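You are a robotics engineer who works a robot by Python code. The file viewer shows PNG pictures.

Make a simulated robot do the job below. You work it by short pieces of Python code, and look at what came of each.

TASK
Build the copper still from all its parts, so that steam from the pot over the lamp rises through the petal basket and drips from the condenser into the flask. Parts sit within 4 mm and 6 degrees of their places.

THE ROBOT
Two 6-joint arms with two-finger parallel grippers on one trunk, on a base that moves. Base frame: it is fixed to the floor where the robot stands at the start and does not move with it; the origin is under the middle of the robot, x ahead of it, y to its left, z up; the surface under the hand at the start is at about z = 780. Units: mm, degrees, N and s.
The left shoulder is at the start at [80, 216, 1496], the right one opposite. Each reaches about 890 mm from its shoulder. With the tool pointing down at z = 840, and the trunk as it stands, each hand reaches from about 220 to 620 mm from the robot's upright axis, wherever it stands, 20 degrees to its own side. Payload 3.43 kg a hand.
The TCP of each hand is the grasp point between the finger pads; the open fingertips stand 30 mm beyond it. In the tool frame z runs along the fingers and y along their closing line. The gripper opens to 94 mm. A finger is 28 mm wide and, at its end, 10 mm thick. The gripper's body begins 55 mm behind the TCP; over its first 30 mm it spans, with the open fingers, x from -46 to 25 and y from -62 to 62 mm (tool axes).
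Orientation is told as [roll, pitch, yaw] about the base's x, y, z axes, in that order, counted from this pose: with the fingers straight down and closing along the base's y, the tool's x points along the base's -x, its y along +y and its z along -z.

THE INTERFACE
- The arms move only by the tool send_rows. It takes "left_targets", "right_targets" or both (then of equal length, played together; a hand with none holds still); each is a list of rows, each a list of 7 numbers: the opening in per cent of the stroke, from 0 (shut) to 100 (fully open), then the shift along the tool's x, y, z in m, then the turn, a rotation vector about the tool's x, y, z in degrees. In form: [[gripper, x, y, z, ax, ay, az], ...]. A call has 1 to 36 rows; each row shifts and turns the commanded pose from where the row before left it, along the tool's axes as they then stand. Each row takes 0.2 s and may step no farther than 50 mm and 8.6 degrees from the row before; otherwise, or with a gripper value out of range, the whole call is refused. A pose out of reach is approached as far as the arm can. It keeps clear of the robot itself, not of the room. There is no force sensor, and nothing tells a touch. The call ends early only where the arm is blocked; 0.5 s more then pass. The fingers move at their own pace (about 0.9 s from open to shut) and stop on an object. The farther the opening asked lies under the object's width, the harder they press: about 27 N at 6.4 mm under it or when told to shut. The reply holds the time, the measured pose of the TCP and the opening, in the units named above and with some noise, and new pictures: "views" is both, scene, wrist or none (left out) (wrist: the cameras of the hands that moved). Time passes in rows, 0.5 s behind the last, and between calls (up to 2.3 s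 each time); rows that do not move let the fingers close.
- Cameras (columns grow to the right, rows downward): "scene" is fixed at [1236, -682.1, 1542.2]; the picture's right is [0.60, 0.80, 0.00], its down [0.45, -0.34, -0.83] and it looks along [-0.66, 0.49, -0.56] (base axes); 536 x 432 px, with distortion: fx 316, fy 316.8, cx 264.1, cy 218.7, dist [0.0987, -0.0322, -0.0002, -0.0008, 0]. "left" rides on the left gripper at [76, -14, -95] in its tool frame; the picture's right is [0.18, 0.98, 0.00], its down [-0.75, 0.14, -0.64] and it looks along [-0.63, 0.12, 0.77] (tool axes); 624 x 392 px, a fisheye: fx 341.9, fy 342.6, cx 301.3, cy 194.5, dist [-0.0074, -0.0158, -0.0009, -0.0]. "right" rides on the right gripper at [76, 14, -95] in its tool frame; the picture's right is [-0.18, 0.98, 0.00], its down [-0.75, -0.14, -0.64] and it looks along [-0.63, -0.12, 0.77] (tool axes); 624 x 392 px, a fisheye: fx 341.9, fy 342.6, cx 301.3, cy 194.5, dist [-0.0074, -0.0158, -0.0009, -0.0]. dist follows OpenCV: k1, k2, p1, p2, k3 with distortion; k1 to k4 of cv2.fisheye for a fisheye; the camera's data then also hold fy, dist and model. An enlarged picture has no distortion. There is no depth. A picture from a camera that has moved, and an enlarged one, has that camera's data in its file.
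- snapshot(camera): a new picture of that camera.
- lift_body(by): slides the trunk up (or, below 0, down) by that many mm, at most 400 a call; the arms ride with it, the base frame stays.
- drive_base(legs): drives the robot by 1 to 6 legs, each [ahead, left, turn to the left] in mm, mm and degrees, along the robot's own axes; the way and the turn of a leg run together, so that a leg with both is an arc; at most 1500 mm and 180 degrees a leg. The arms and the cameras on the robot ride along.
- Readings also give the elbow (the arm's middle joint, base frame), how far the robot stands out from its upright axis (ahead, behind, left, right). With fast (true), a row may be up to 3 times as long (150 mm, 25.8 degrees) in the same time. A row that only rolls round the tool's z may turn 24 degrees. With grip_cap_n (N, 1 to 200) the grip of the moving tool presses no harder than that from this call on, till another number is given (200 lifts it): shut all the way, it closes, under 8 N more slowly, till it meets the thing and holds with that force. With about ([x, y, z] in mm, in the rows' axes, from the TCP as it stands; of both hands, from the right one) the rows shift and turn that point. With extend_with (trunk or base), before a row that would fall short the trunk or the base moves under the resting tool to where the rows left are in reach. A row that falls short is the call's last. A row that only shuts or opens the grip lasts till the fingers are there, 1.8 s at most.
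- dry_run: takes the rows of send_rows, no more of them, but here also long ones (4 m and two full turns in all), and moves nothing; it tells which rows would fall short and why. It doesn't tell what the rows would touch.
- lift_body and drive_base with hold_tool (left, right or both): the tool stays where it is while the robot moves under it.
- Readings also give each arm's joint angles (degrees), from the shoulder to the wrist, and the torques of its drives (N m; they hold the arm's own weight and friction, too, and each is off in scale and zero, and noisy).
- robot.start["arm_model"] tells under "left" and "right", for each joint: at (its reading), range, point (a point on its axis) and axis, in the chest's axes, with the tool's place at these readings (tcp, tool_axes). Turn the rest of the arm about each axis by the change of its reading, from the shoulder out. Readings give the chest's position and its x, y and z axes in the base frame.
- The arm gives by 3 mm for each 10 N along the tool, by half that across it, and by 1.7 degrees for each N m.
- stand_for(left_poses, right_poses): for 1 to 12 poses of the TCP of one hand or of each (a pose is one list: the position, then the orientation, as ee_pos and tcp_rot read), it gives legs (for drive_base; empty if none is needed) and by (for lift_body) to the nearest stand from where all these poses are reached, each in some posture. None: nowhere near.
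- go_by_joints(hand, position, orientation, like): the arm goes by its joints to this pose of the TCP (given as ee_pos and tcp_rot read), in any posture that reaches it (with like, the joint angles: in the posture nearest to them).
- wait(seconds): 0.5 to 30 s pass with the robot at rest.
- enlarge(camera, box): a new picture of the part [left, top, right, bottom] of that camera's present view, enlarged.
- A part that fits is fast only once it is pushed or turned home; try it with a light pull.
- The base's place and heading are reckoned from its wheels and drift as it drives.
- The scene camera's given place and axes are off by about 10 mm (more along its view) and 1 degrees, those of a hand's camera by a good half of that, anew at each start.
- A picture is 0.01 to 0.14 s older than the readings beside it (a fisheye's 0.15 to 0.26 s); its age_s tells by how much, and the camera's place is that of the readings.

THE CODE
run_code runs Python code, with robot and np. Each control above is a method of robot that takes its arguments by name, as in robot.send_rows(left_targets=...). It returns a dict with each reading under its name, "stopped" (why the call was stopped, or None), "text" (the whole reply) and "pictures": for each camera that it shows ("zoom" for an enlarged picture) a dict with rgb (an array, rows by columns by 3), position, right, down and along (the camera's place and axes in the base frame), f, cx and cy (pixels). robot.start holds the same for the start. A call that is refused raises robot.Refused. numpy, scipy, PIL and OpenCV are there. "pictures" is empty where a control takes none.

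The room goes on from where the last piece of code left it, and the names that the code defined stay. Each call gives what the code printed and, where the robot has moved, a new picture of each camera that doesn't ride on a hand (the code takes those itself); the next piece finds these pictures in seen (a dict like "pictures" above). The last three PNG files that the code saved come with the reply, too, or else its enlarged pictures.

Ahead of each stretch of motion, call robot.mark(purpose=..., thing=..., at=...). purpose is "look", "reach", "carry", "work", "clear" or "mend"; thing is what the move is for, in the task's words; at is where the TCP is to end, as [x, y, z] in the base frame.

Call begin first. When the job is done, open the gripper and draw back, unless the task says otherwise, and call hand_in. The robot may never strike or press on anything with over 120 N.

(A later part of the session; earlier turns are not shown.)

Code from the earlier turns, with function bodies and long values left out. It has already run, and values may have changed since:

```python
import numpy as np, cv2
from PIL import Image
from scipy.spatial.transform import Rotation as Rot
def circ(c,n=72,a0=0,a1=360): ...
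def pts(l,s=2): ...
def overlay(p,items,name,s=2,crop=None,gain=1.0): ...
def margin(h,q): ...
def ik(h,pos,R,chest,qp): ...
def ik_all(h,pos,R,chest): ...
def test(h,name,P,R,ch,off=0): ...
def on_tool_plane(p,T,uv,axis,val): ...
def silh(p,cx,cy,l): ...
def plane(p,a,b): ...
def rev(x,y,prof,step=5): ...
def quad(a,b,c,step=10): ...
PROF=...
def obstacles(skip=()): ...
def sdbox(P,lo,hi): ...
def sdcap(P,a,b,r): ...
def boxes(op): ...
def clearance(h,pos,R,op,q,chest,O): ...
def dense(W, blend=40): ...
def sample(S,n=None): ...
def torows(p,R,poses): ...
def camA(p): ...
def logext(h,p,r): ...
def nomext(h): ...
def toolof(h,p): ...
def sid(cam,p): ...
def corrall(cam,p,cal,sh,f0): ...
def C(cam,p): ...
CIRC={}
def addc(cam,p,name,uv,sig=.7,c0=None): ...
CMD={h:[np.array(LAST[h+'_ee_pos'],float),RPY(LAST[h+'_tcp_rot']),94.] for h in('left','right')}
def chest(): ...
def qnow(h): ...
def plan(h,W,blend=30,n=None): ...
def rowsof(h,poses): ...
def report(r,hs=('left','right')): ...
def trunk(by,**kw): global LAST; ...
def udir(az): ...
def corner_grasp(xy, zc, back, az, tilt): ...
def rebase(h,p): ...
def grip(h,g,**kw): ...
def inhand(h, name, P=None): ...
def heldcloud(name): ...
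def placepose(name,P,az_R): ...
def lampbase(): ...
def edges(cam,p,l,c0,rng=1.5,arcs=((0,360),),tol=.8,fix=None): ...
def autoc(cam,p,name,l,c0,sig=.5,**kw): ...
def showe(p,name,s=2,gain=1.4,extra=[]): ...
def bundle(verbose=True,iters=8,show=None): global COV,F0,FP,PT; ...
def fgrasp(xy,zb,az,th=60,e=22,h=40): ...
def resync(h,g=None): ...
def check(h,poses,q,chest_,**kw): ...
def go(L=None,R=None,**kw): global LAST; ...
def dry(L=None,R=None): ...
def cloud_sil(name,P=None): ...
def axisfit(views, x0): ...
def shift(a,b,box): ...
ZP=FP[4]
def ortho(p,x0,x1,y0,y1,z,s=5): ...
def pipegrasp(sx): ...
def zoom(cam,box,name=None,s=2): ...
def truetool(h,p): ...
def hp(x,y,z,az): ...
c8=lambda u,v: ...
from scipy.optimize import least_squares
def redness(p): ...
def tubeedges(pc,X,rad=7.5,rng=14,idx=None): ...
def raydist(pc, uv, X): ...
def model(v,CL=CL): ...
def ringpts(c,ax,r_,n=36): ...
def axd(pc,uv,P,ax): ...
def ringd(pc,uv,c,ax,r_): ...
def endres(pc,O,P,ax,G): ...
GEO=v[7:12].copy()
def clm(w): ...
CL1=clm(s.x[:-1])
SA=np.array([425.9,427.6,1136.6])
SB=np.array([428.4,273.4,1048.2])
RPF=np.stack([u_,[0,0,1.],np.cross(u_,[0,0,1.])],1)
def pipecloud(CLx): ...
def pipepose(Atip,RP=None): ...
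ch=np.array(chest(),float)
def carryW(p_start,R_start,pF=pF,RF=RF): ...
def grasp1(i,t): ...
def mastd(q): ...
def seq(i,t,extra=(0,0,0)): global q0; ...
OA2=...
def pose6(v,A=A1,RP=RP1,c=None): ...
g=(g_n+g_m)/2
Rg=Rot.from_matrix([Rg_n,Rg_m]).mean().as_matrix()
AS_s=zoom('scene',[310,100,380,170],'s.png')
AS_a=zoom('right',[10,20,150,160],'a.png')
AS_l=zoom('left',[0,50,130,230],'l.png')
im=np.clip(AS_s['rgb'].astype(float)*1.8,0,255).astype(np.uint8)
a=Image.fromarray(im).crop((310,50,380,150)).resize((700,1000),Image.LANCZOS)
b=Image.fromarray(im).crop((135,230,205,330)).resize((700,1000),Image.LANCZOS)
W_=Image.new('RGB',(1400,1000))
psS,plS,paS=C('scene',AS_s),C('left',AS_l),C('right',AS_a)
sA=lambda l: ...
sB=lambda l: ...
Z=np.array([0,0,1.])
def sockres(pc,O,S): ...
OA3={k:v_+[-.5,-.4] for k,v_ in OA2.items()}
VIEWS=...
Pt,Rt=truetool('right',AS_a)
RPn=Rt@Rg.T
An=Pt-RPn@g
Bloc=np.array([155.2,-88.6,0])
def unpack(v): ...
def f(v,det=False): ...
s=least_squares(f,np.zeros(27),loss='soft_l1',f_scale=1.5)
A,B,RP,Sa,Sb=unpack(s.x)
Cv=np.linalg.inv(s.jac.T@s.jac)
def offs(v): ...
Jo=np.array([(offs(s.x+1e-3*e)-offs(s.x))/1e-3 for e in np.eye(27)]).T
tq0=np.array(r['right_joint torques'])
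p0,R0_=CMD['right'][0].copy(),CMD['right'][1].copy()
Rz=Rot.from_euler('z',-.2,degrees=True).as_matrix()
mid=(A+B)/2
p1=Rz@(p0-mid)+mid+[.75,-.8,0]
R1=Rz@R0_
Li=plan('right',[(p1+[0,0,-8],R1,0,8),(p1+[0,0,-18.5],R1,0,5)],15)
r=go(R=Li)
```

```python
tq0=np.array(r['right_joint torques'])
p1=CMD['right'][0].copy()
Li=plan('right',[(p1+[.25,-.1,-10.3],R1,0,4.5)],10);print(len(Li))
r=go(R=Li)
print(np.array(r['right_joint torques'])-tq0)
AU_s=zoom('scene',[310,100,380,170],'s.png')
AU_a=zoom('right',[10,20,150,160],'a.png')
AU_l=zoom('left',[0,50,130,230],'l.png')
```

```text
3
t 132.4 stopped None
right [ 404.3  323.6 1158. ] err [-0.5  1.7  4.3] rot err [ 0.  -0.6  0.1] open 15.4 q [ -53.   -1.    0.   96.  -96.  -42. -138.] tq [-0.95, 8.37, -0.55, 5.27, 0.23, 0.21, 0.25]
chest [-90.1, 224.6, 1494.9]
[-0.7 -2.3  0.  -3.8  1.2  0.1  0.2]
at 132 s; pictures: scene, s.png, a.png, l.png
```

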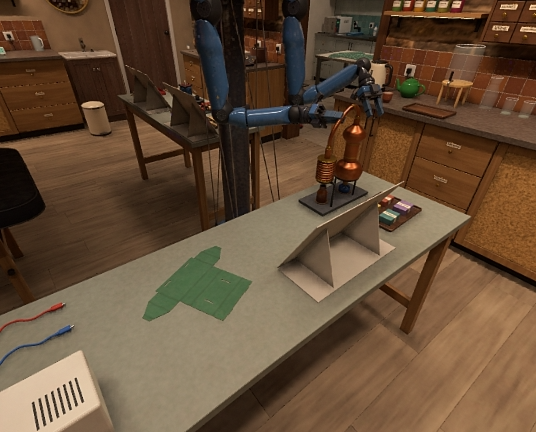

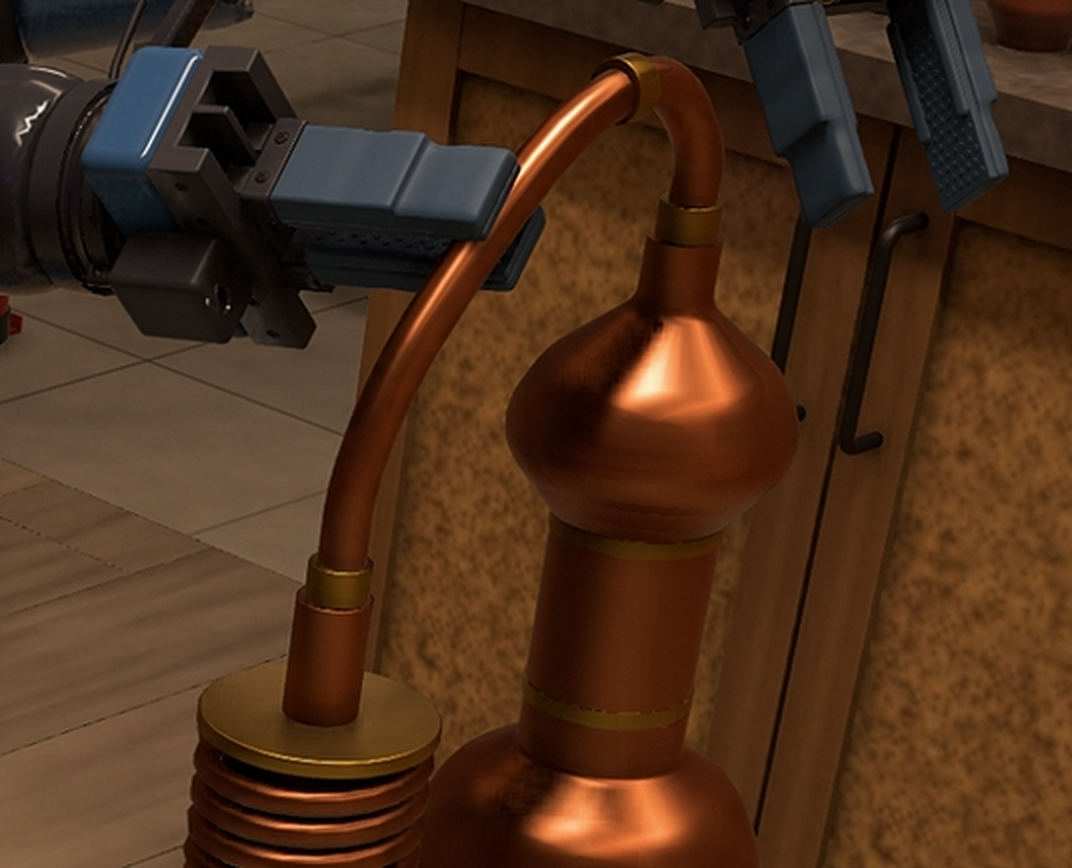

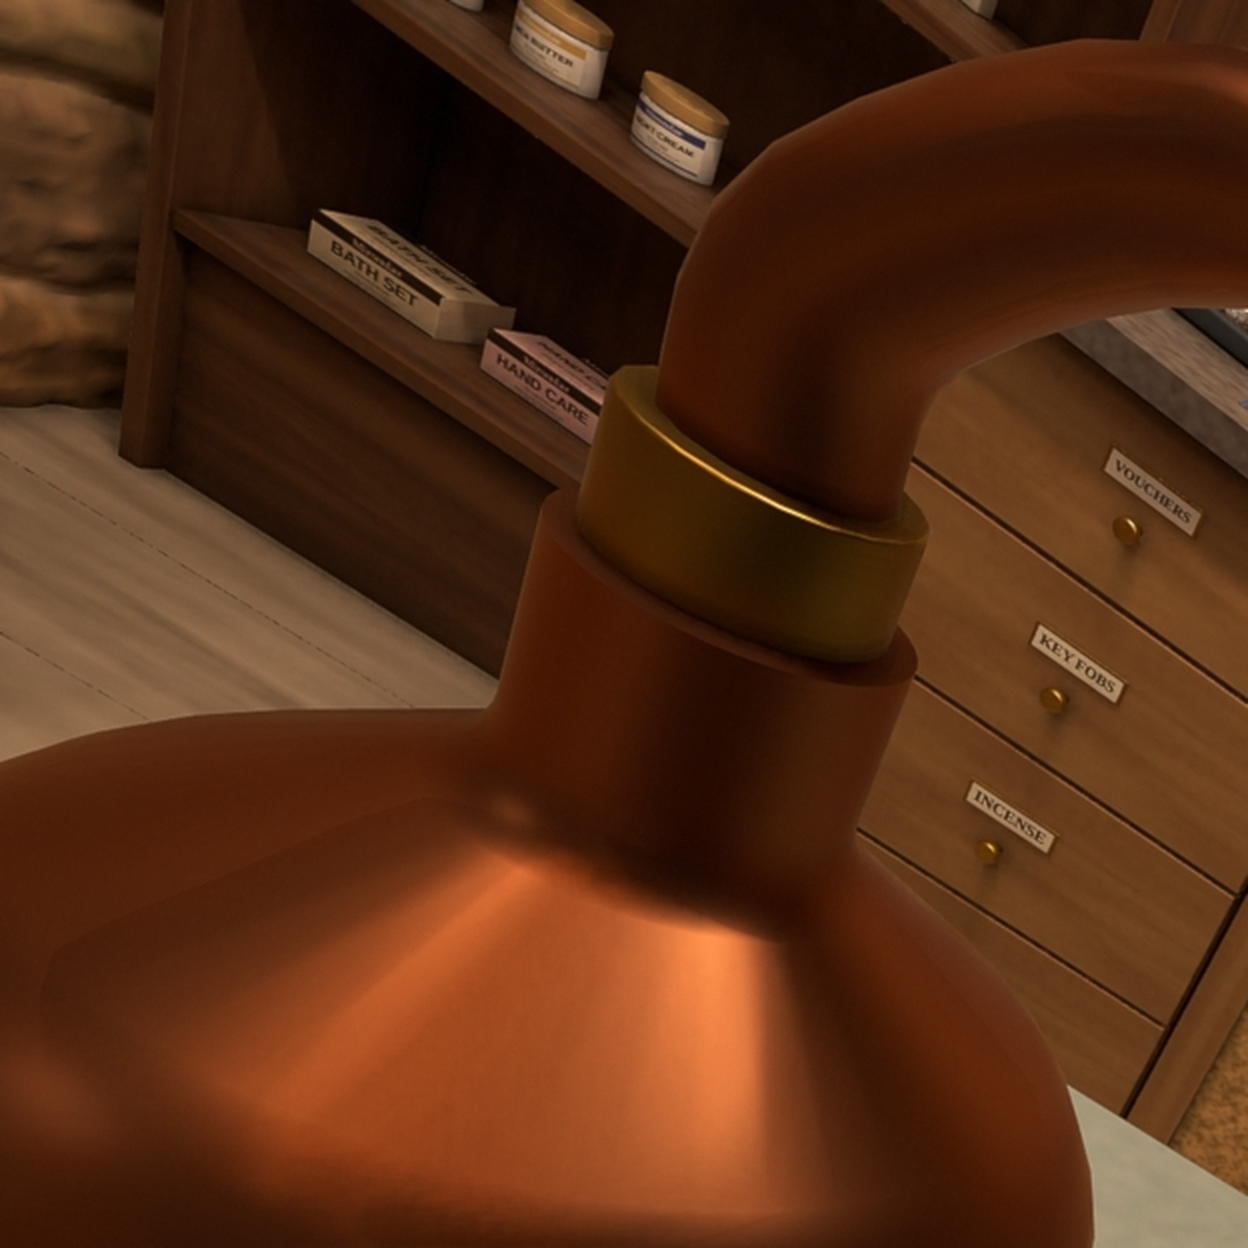

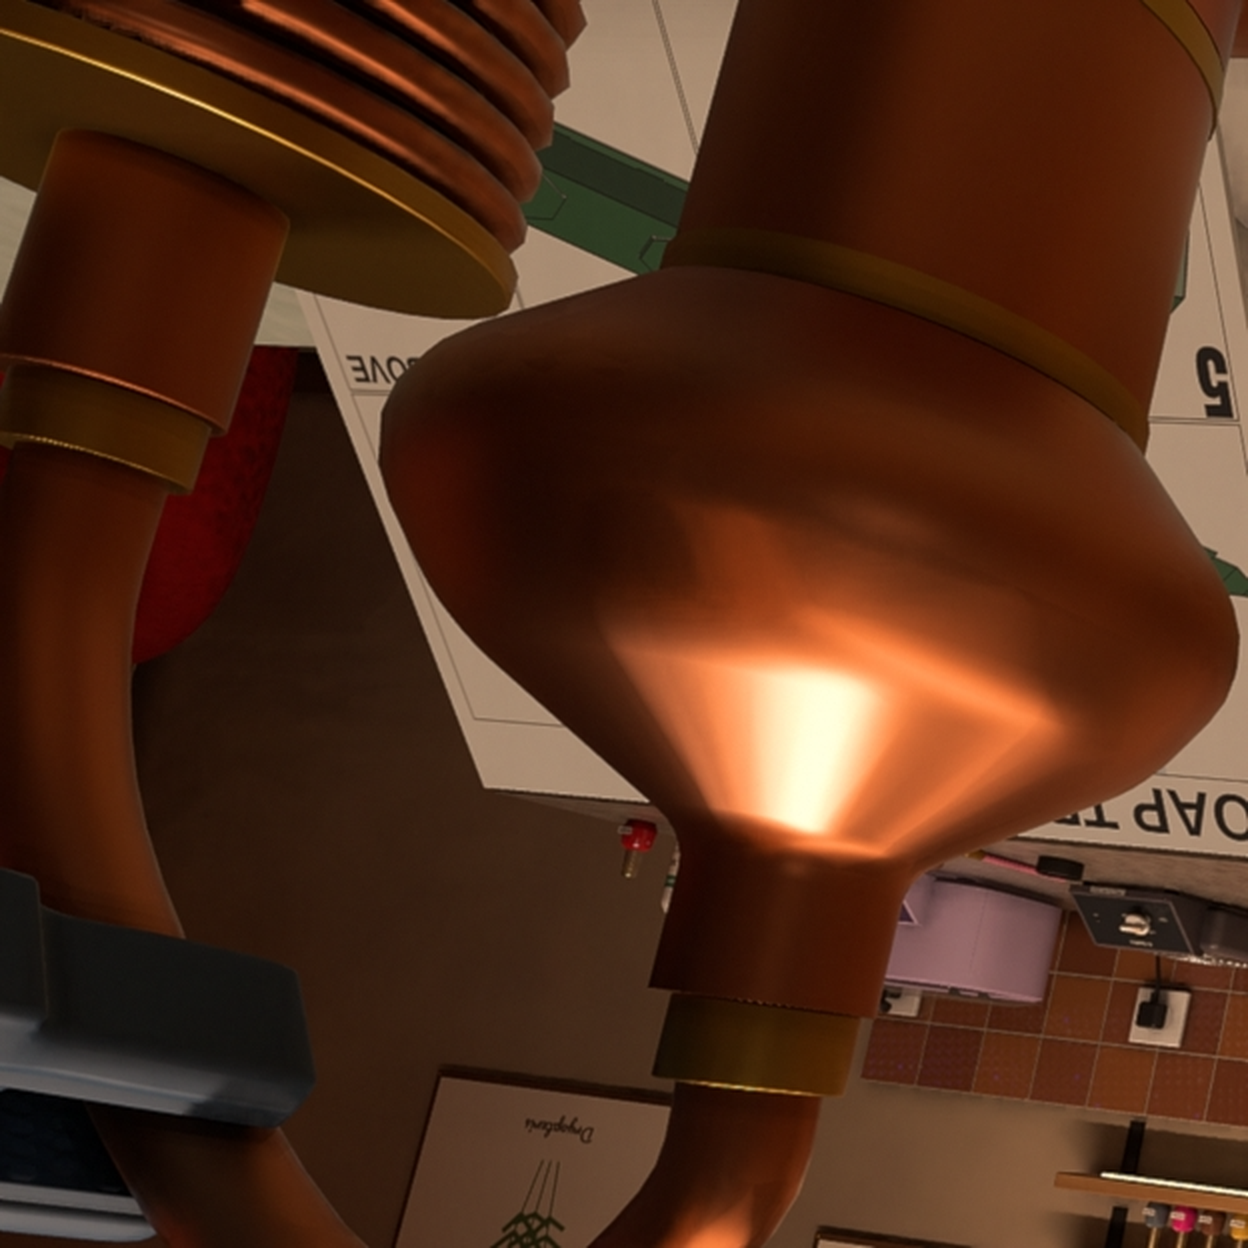

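```python
p2,R2=CMD['right'][0].copy(),CMD['right'][1].copy()
pu=p2+[0,0,2.5]
Rend=Rot.from_euler('z',-12,degrees=True).as_matrix()@R2
W=[(pu-R2[:,2]*36,R2,44,20),(pu-R2[:,2]*48+[0,-55,-3],R2,50,36),(np.array([352,150,1140.]),Rend,60,45)]
Lr=sample(dense([(pu,R2,42,0)]+W,24))
PIPEW=pipecloud(CL1)@RPF.T+(SA-[0,0,12.5])
q=check('right',Lr,qnow('right'),np.array(chest(),float),skip=['pipe'],thr=60)
qq=qnow('right')
for p_,R_2,g_ in Lr:
    qq=ik('right',p_,R_2,ch,qq);print(p_.round(),round(g_),qq.round(),clearance('right',p_,R_2,g_,qq,ch,{'pipe':PIPEW}).get('pipe'))
print(robot.dry_run(right_targets=rowsof('right',[(pu,R2,42)]+Lr))['text'])
```

```text
right 7 rows; joint margin 33 (0, array([ -53.,   -2.,    0.,   98.,  -95.,  -43., -139.])) max step 5 end q [ -43.  -22.    0.  113. -100.  -45. -132.] 
    {'head': (58.5, 'fin-', 0)}
    mast dist (188, 1, 'fore')
[ 396.  320. 1155.] 42 [ -53.   -2.    0.   97.  -95.  -43. -139.] (np.float64(9.695467084336366), 'tip+')
[ 377.  316. 1152.] 44 [ -56.   -4.    0.   99.  -96.  -45. -139.] (np.float64(18.184705949246553), 'tip+')
[ 365.  294. 1150.] 46 [ -55.   -8.    0.  103.  -96.  -45. -138.] (np.float64(22.79256110924292), 'tip-')
[ 359.  257. 1147.] 50 [ -52.  -13.    0.  107.  -97.  -43. -136.] (np.float64(28.813415044140022), 'tip-')
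[ 355.  214. 1144.] 54 [ -49.  -17.    0.  109.  -98.  -44. -135.] (np.float64(46.83358655884602), 'tip-')
[ 353.  170. 1141.] 58 [ -45.  -20.    0.  112. -100.  -45. -133.] (np.float64(77.9953767268615), 'tip-')
[ 352.  150. 1140.] 60 [ -43.  -22.    0.  112. -100.  -46. -132.] (np.float64(94.28934121325737), 'tip-')
every row is in reach
at 132 s; pictures: scene
```

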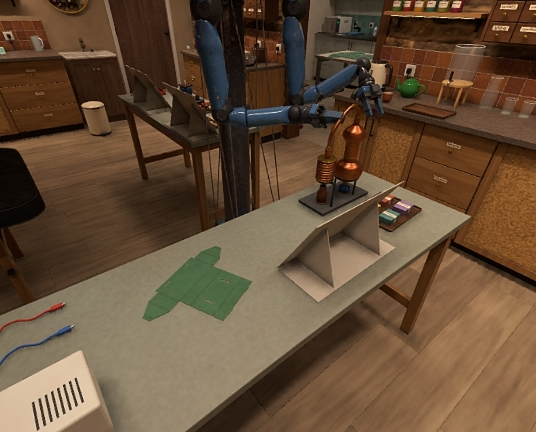

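```python
robot.mark(purpose='clear',thing='swan-neck pipe',at=[352,150,1140])
r=go(R=[(pu,R2,0),(pu,R2,42)]+Lr)
AV_s=zoom('scene',[290,90,400,220],'s.png')
AV_l=zoom('left',[0,50,130,230],'l.png')
r2=robot.snapshot(camera='right');AV_f=r2['pictures']['right'];Image.fromarray(AV_f['rgb']).resize((1248,784),Image.LANCZOS).save('f.png')
```

```text
t 135.3 stopped None
right [ 351.5  154.  1137.5] err [-0.5  4.  -2.5] rot err [ 0.  -0.1  0. ] open 63.5 q [ -44.  -22.    0.  112. -100.  -46. -132.] tq [0.01, 3.8, -0.58, 7.93, -0.96, -0.06, 0.05]
chest [-87.9, 226.1, 1496.0]
at 135 s; pictures: scene, s.png, l.png, f.png
```

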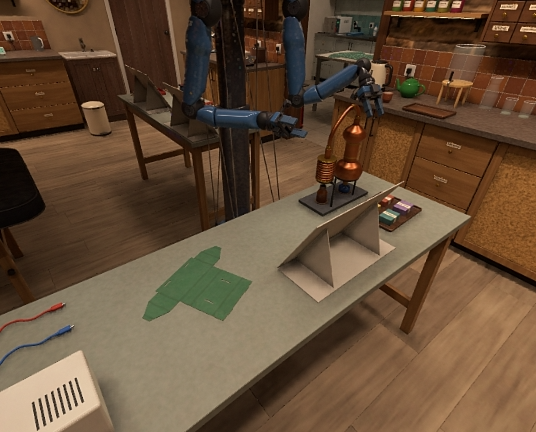

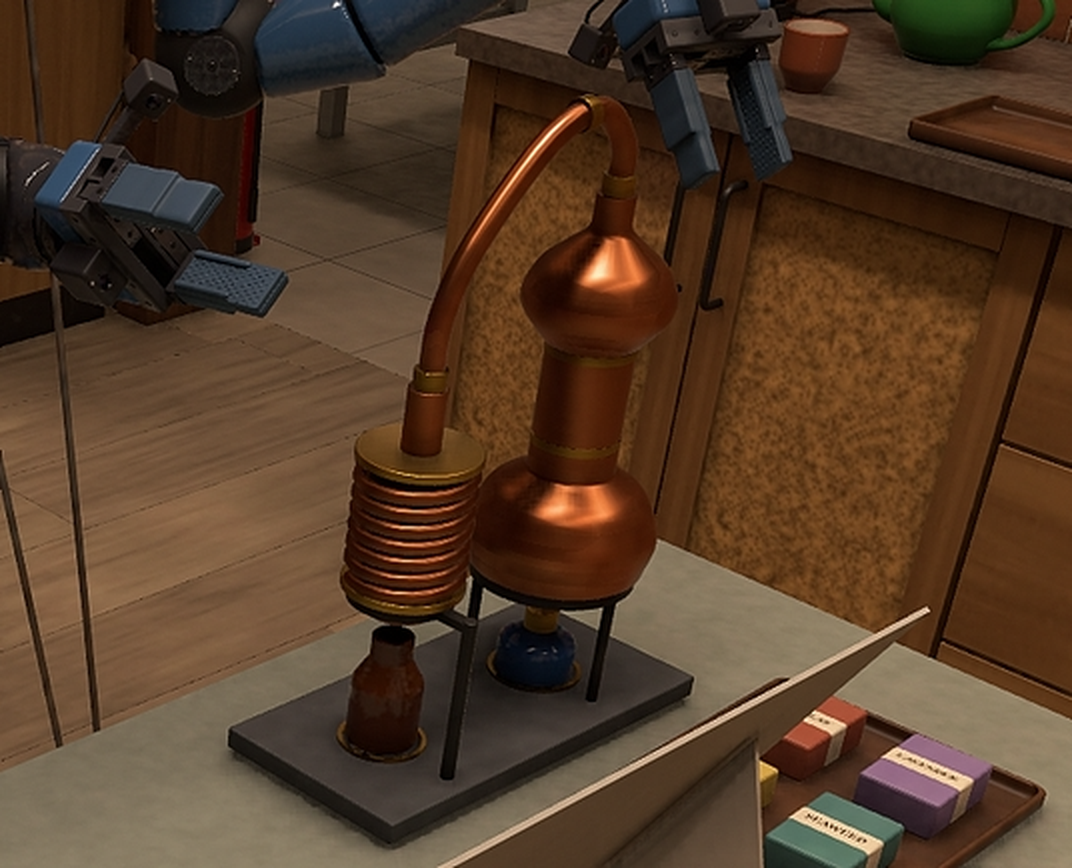

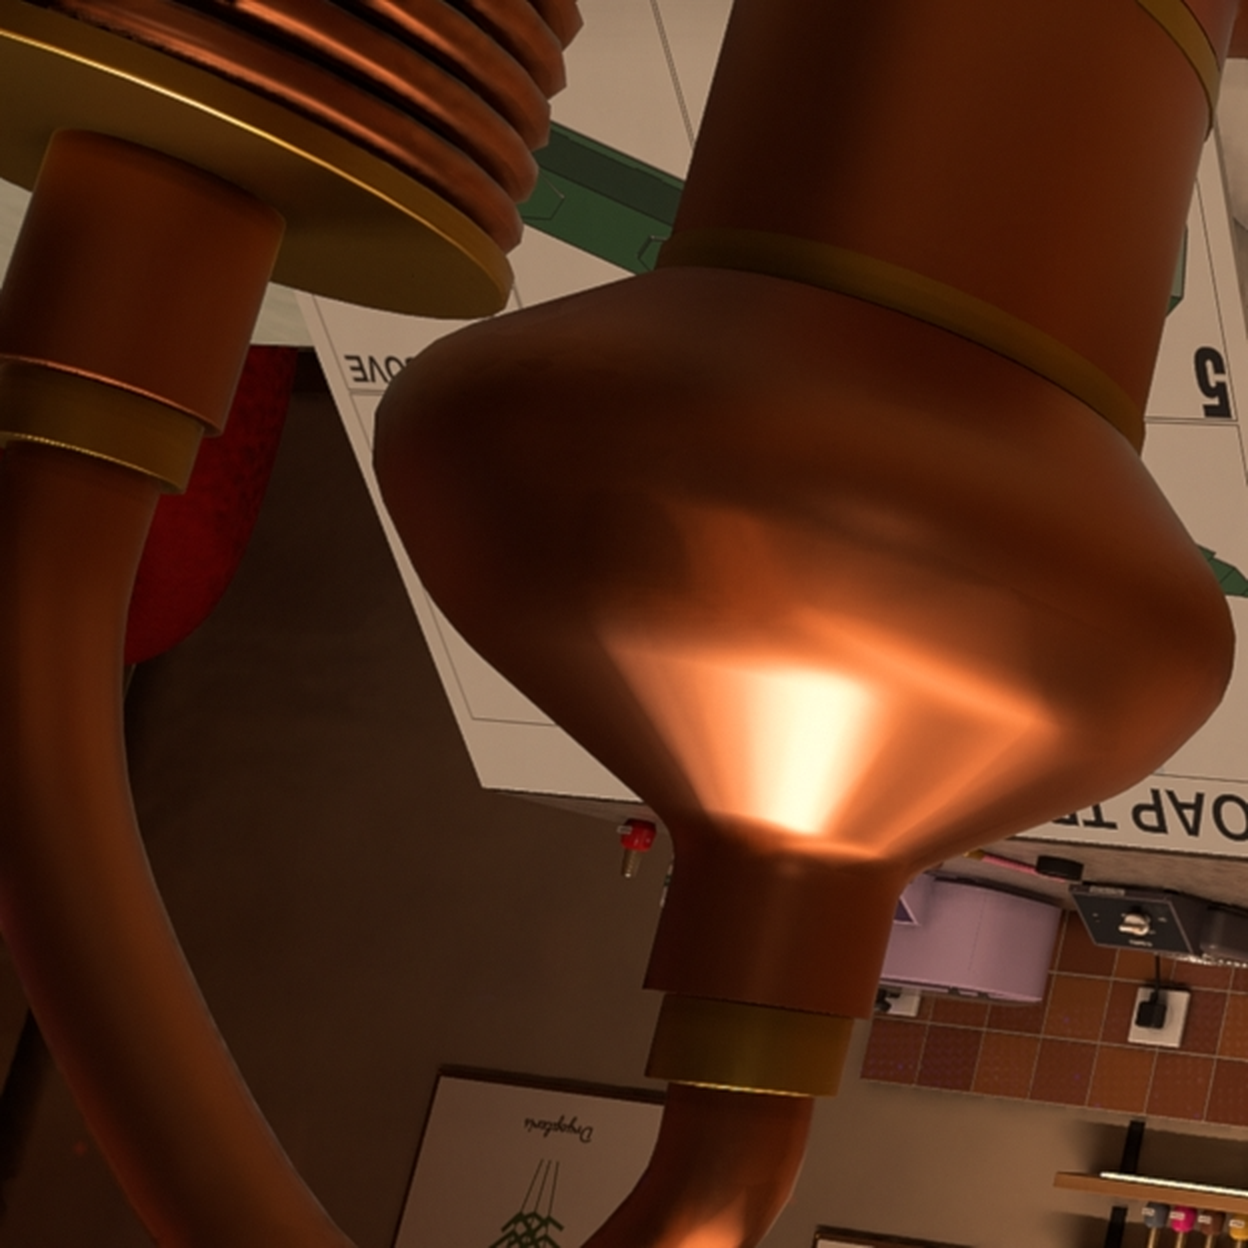

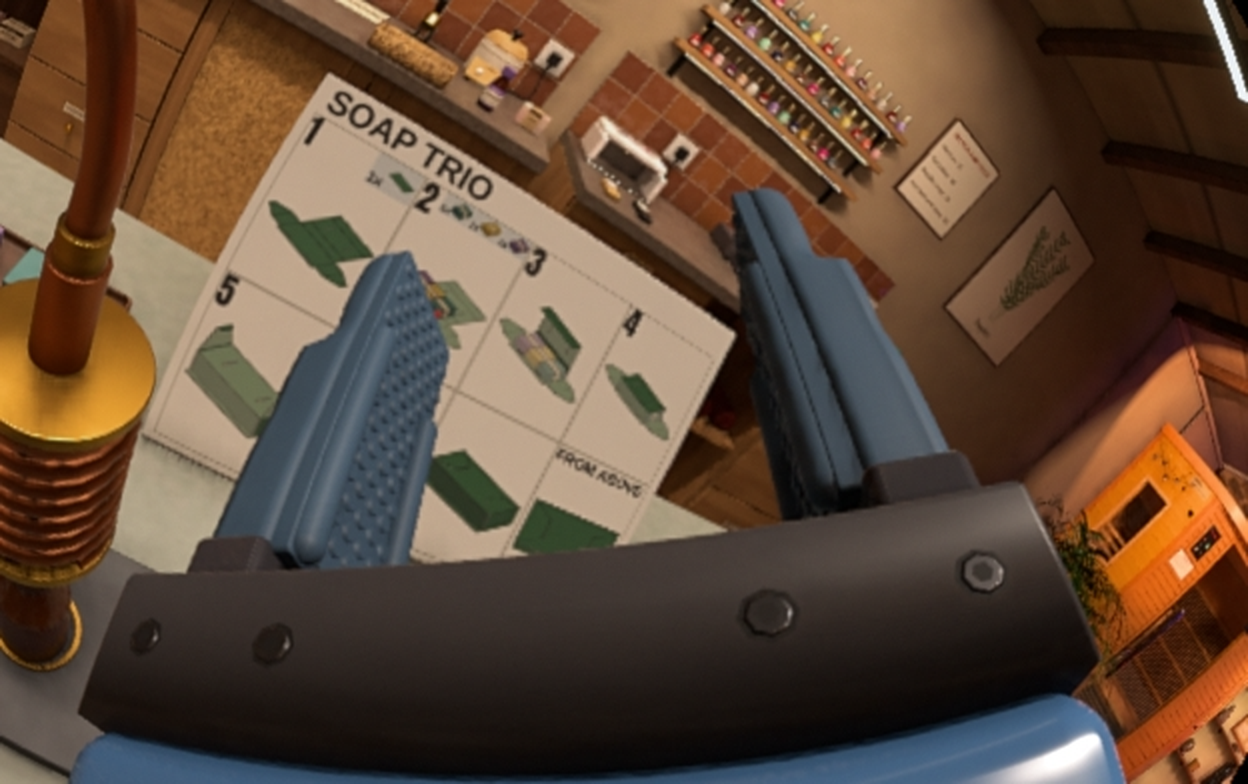

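```python
AW_s=zoom('scene',[300,165,370,220],'s.png')
ps=C('scene',AW_s)
overlay(ps,[CIRC['lr'],CIRC['fr'],CIRC['tri_o'],CIRC['con_o']]+[np.concatenate([circ(np.array([428,273.05,ZP+z_,r_]),36) for r_,z_ in PROF['flask'] if r_>0][-2:])],'o.png',gain=1.7)
s0=robot.start['pictures']['scene']['rgb'];s1=robot.snapshot(camera='scene')['pictures']['scene']['rgb']
Image.fromarray(np.concatenate([s0,s1],1)).resize((1608,648),Image.LANCZOS).save('c.png')
print(PROF['flask'],PROF['lamp'])
```

```text
[(24, 0), (24, 41), (14, 60), (14, 79)] [(27, 0), (27, 24), (22, 31), (11.2, 35), (11.2, 49), (3, 49), (3, 57)]
at 135 s; pictures: s.png, o.png, c.png
```

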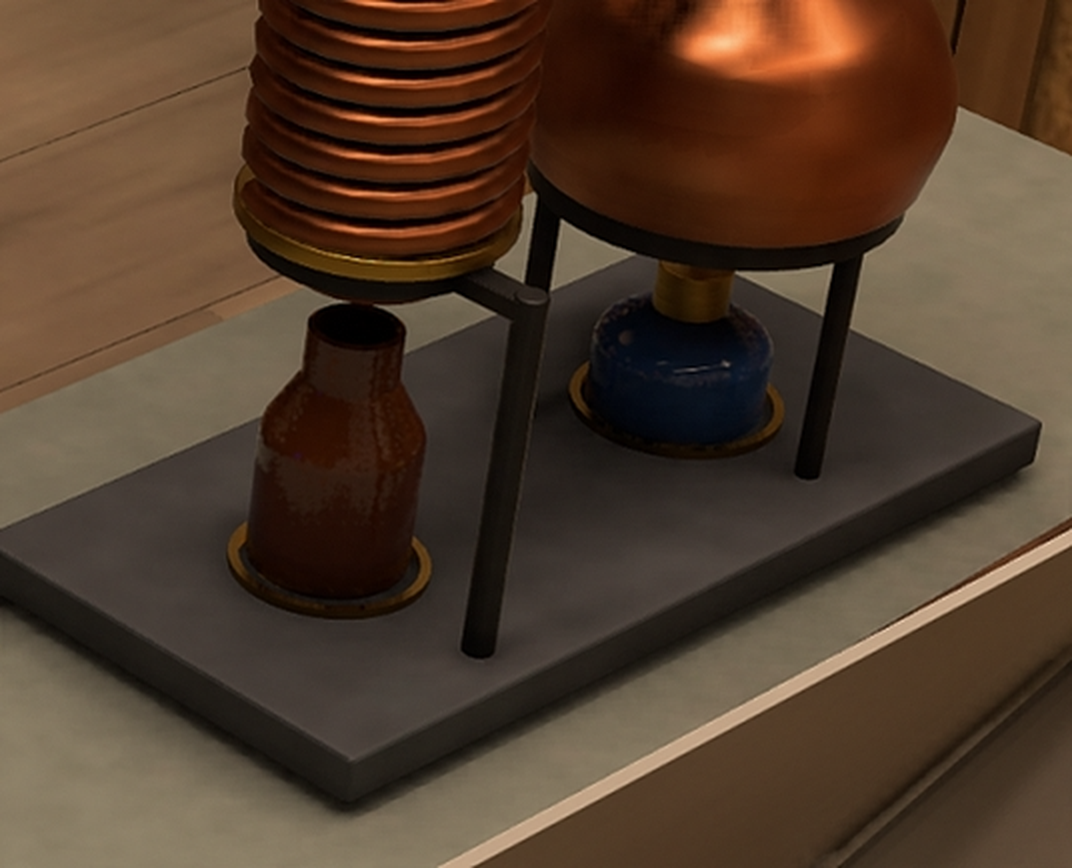

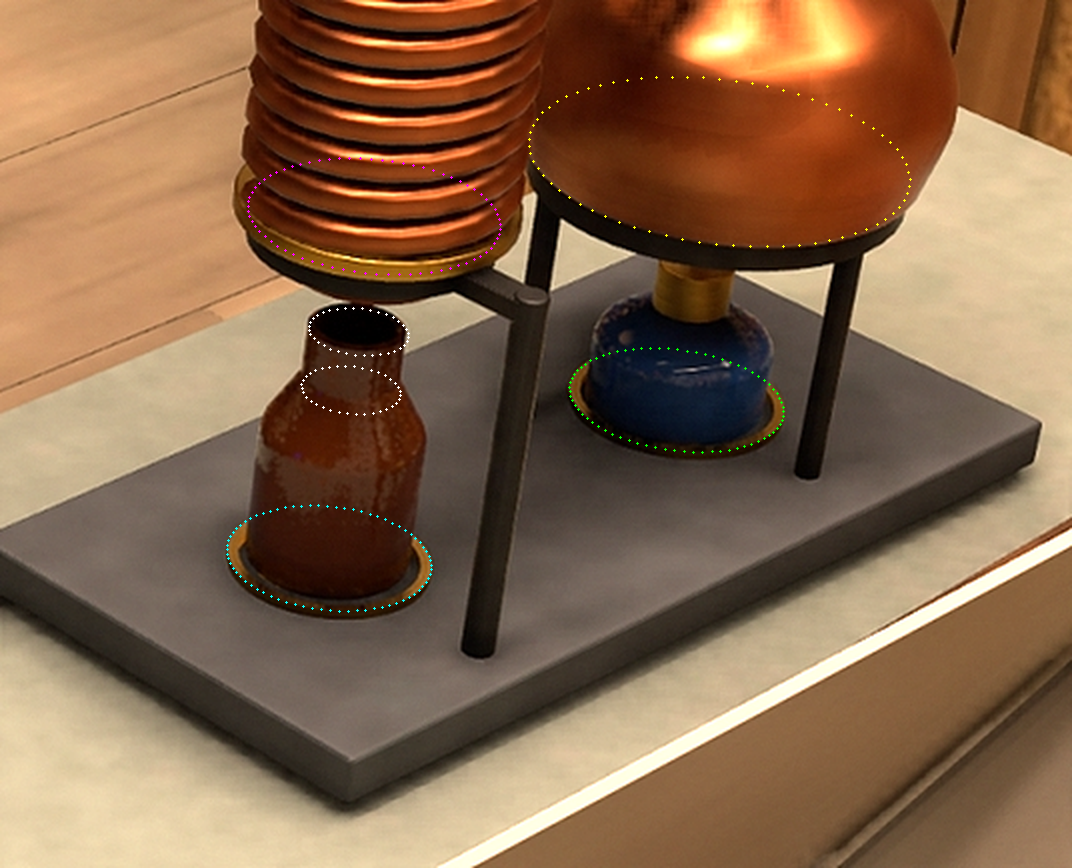

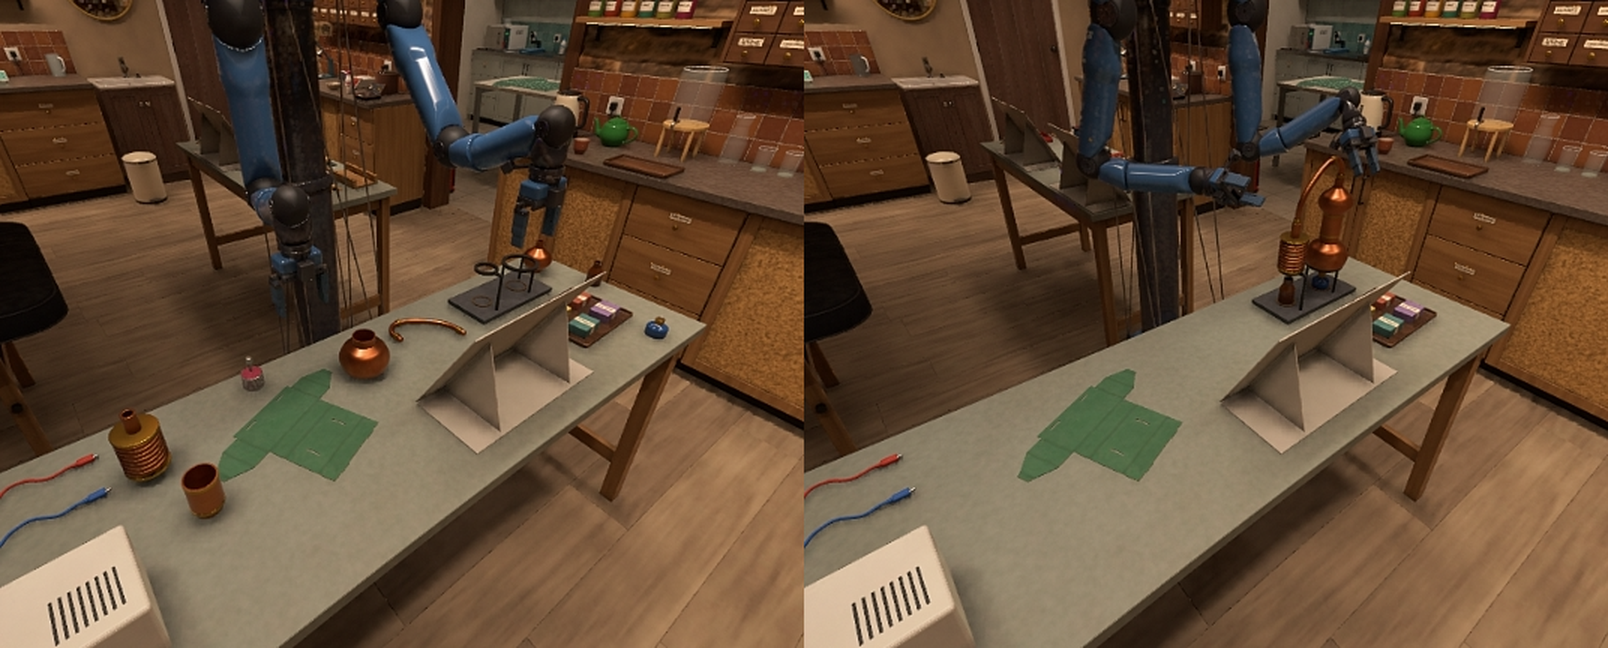

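Request:
hand_in()

```text
Handed in.
```

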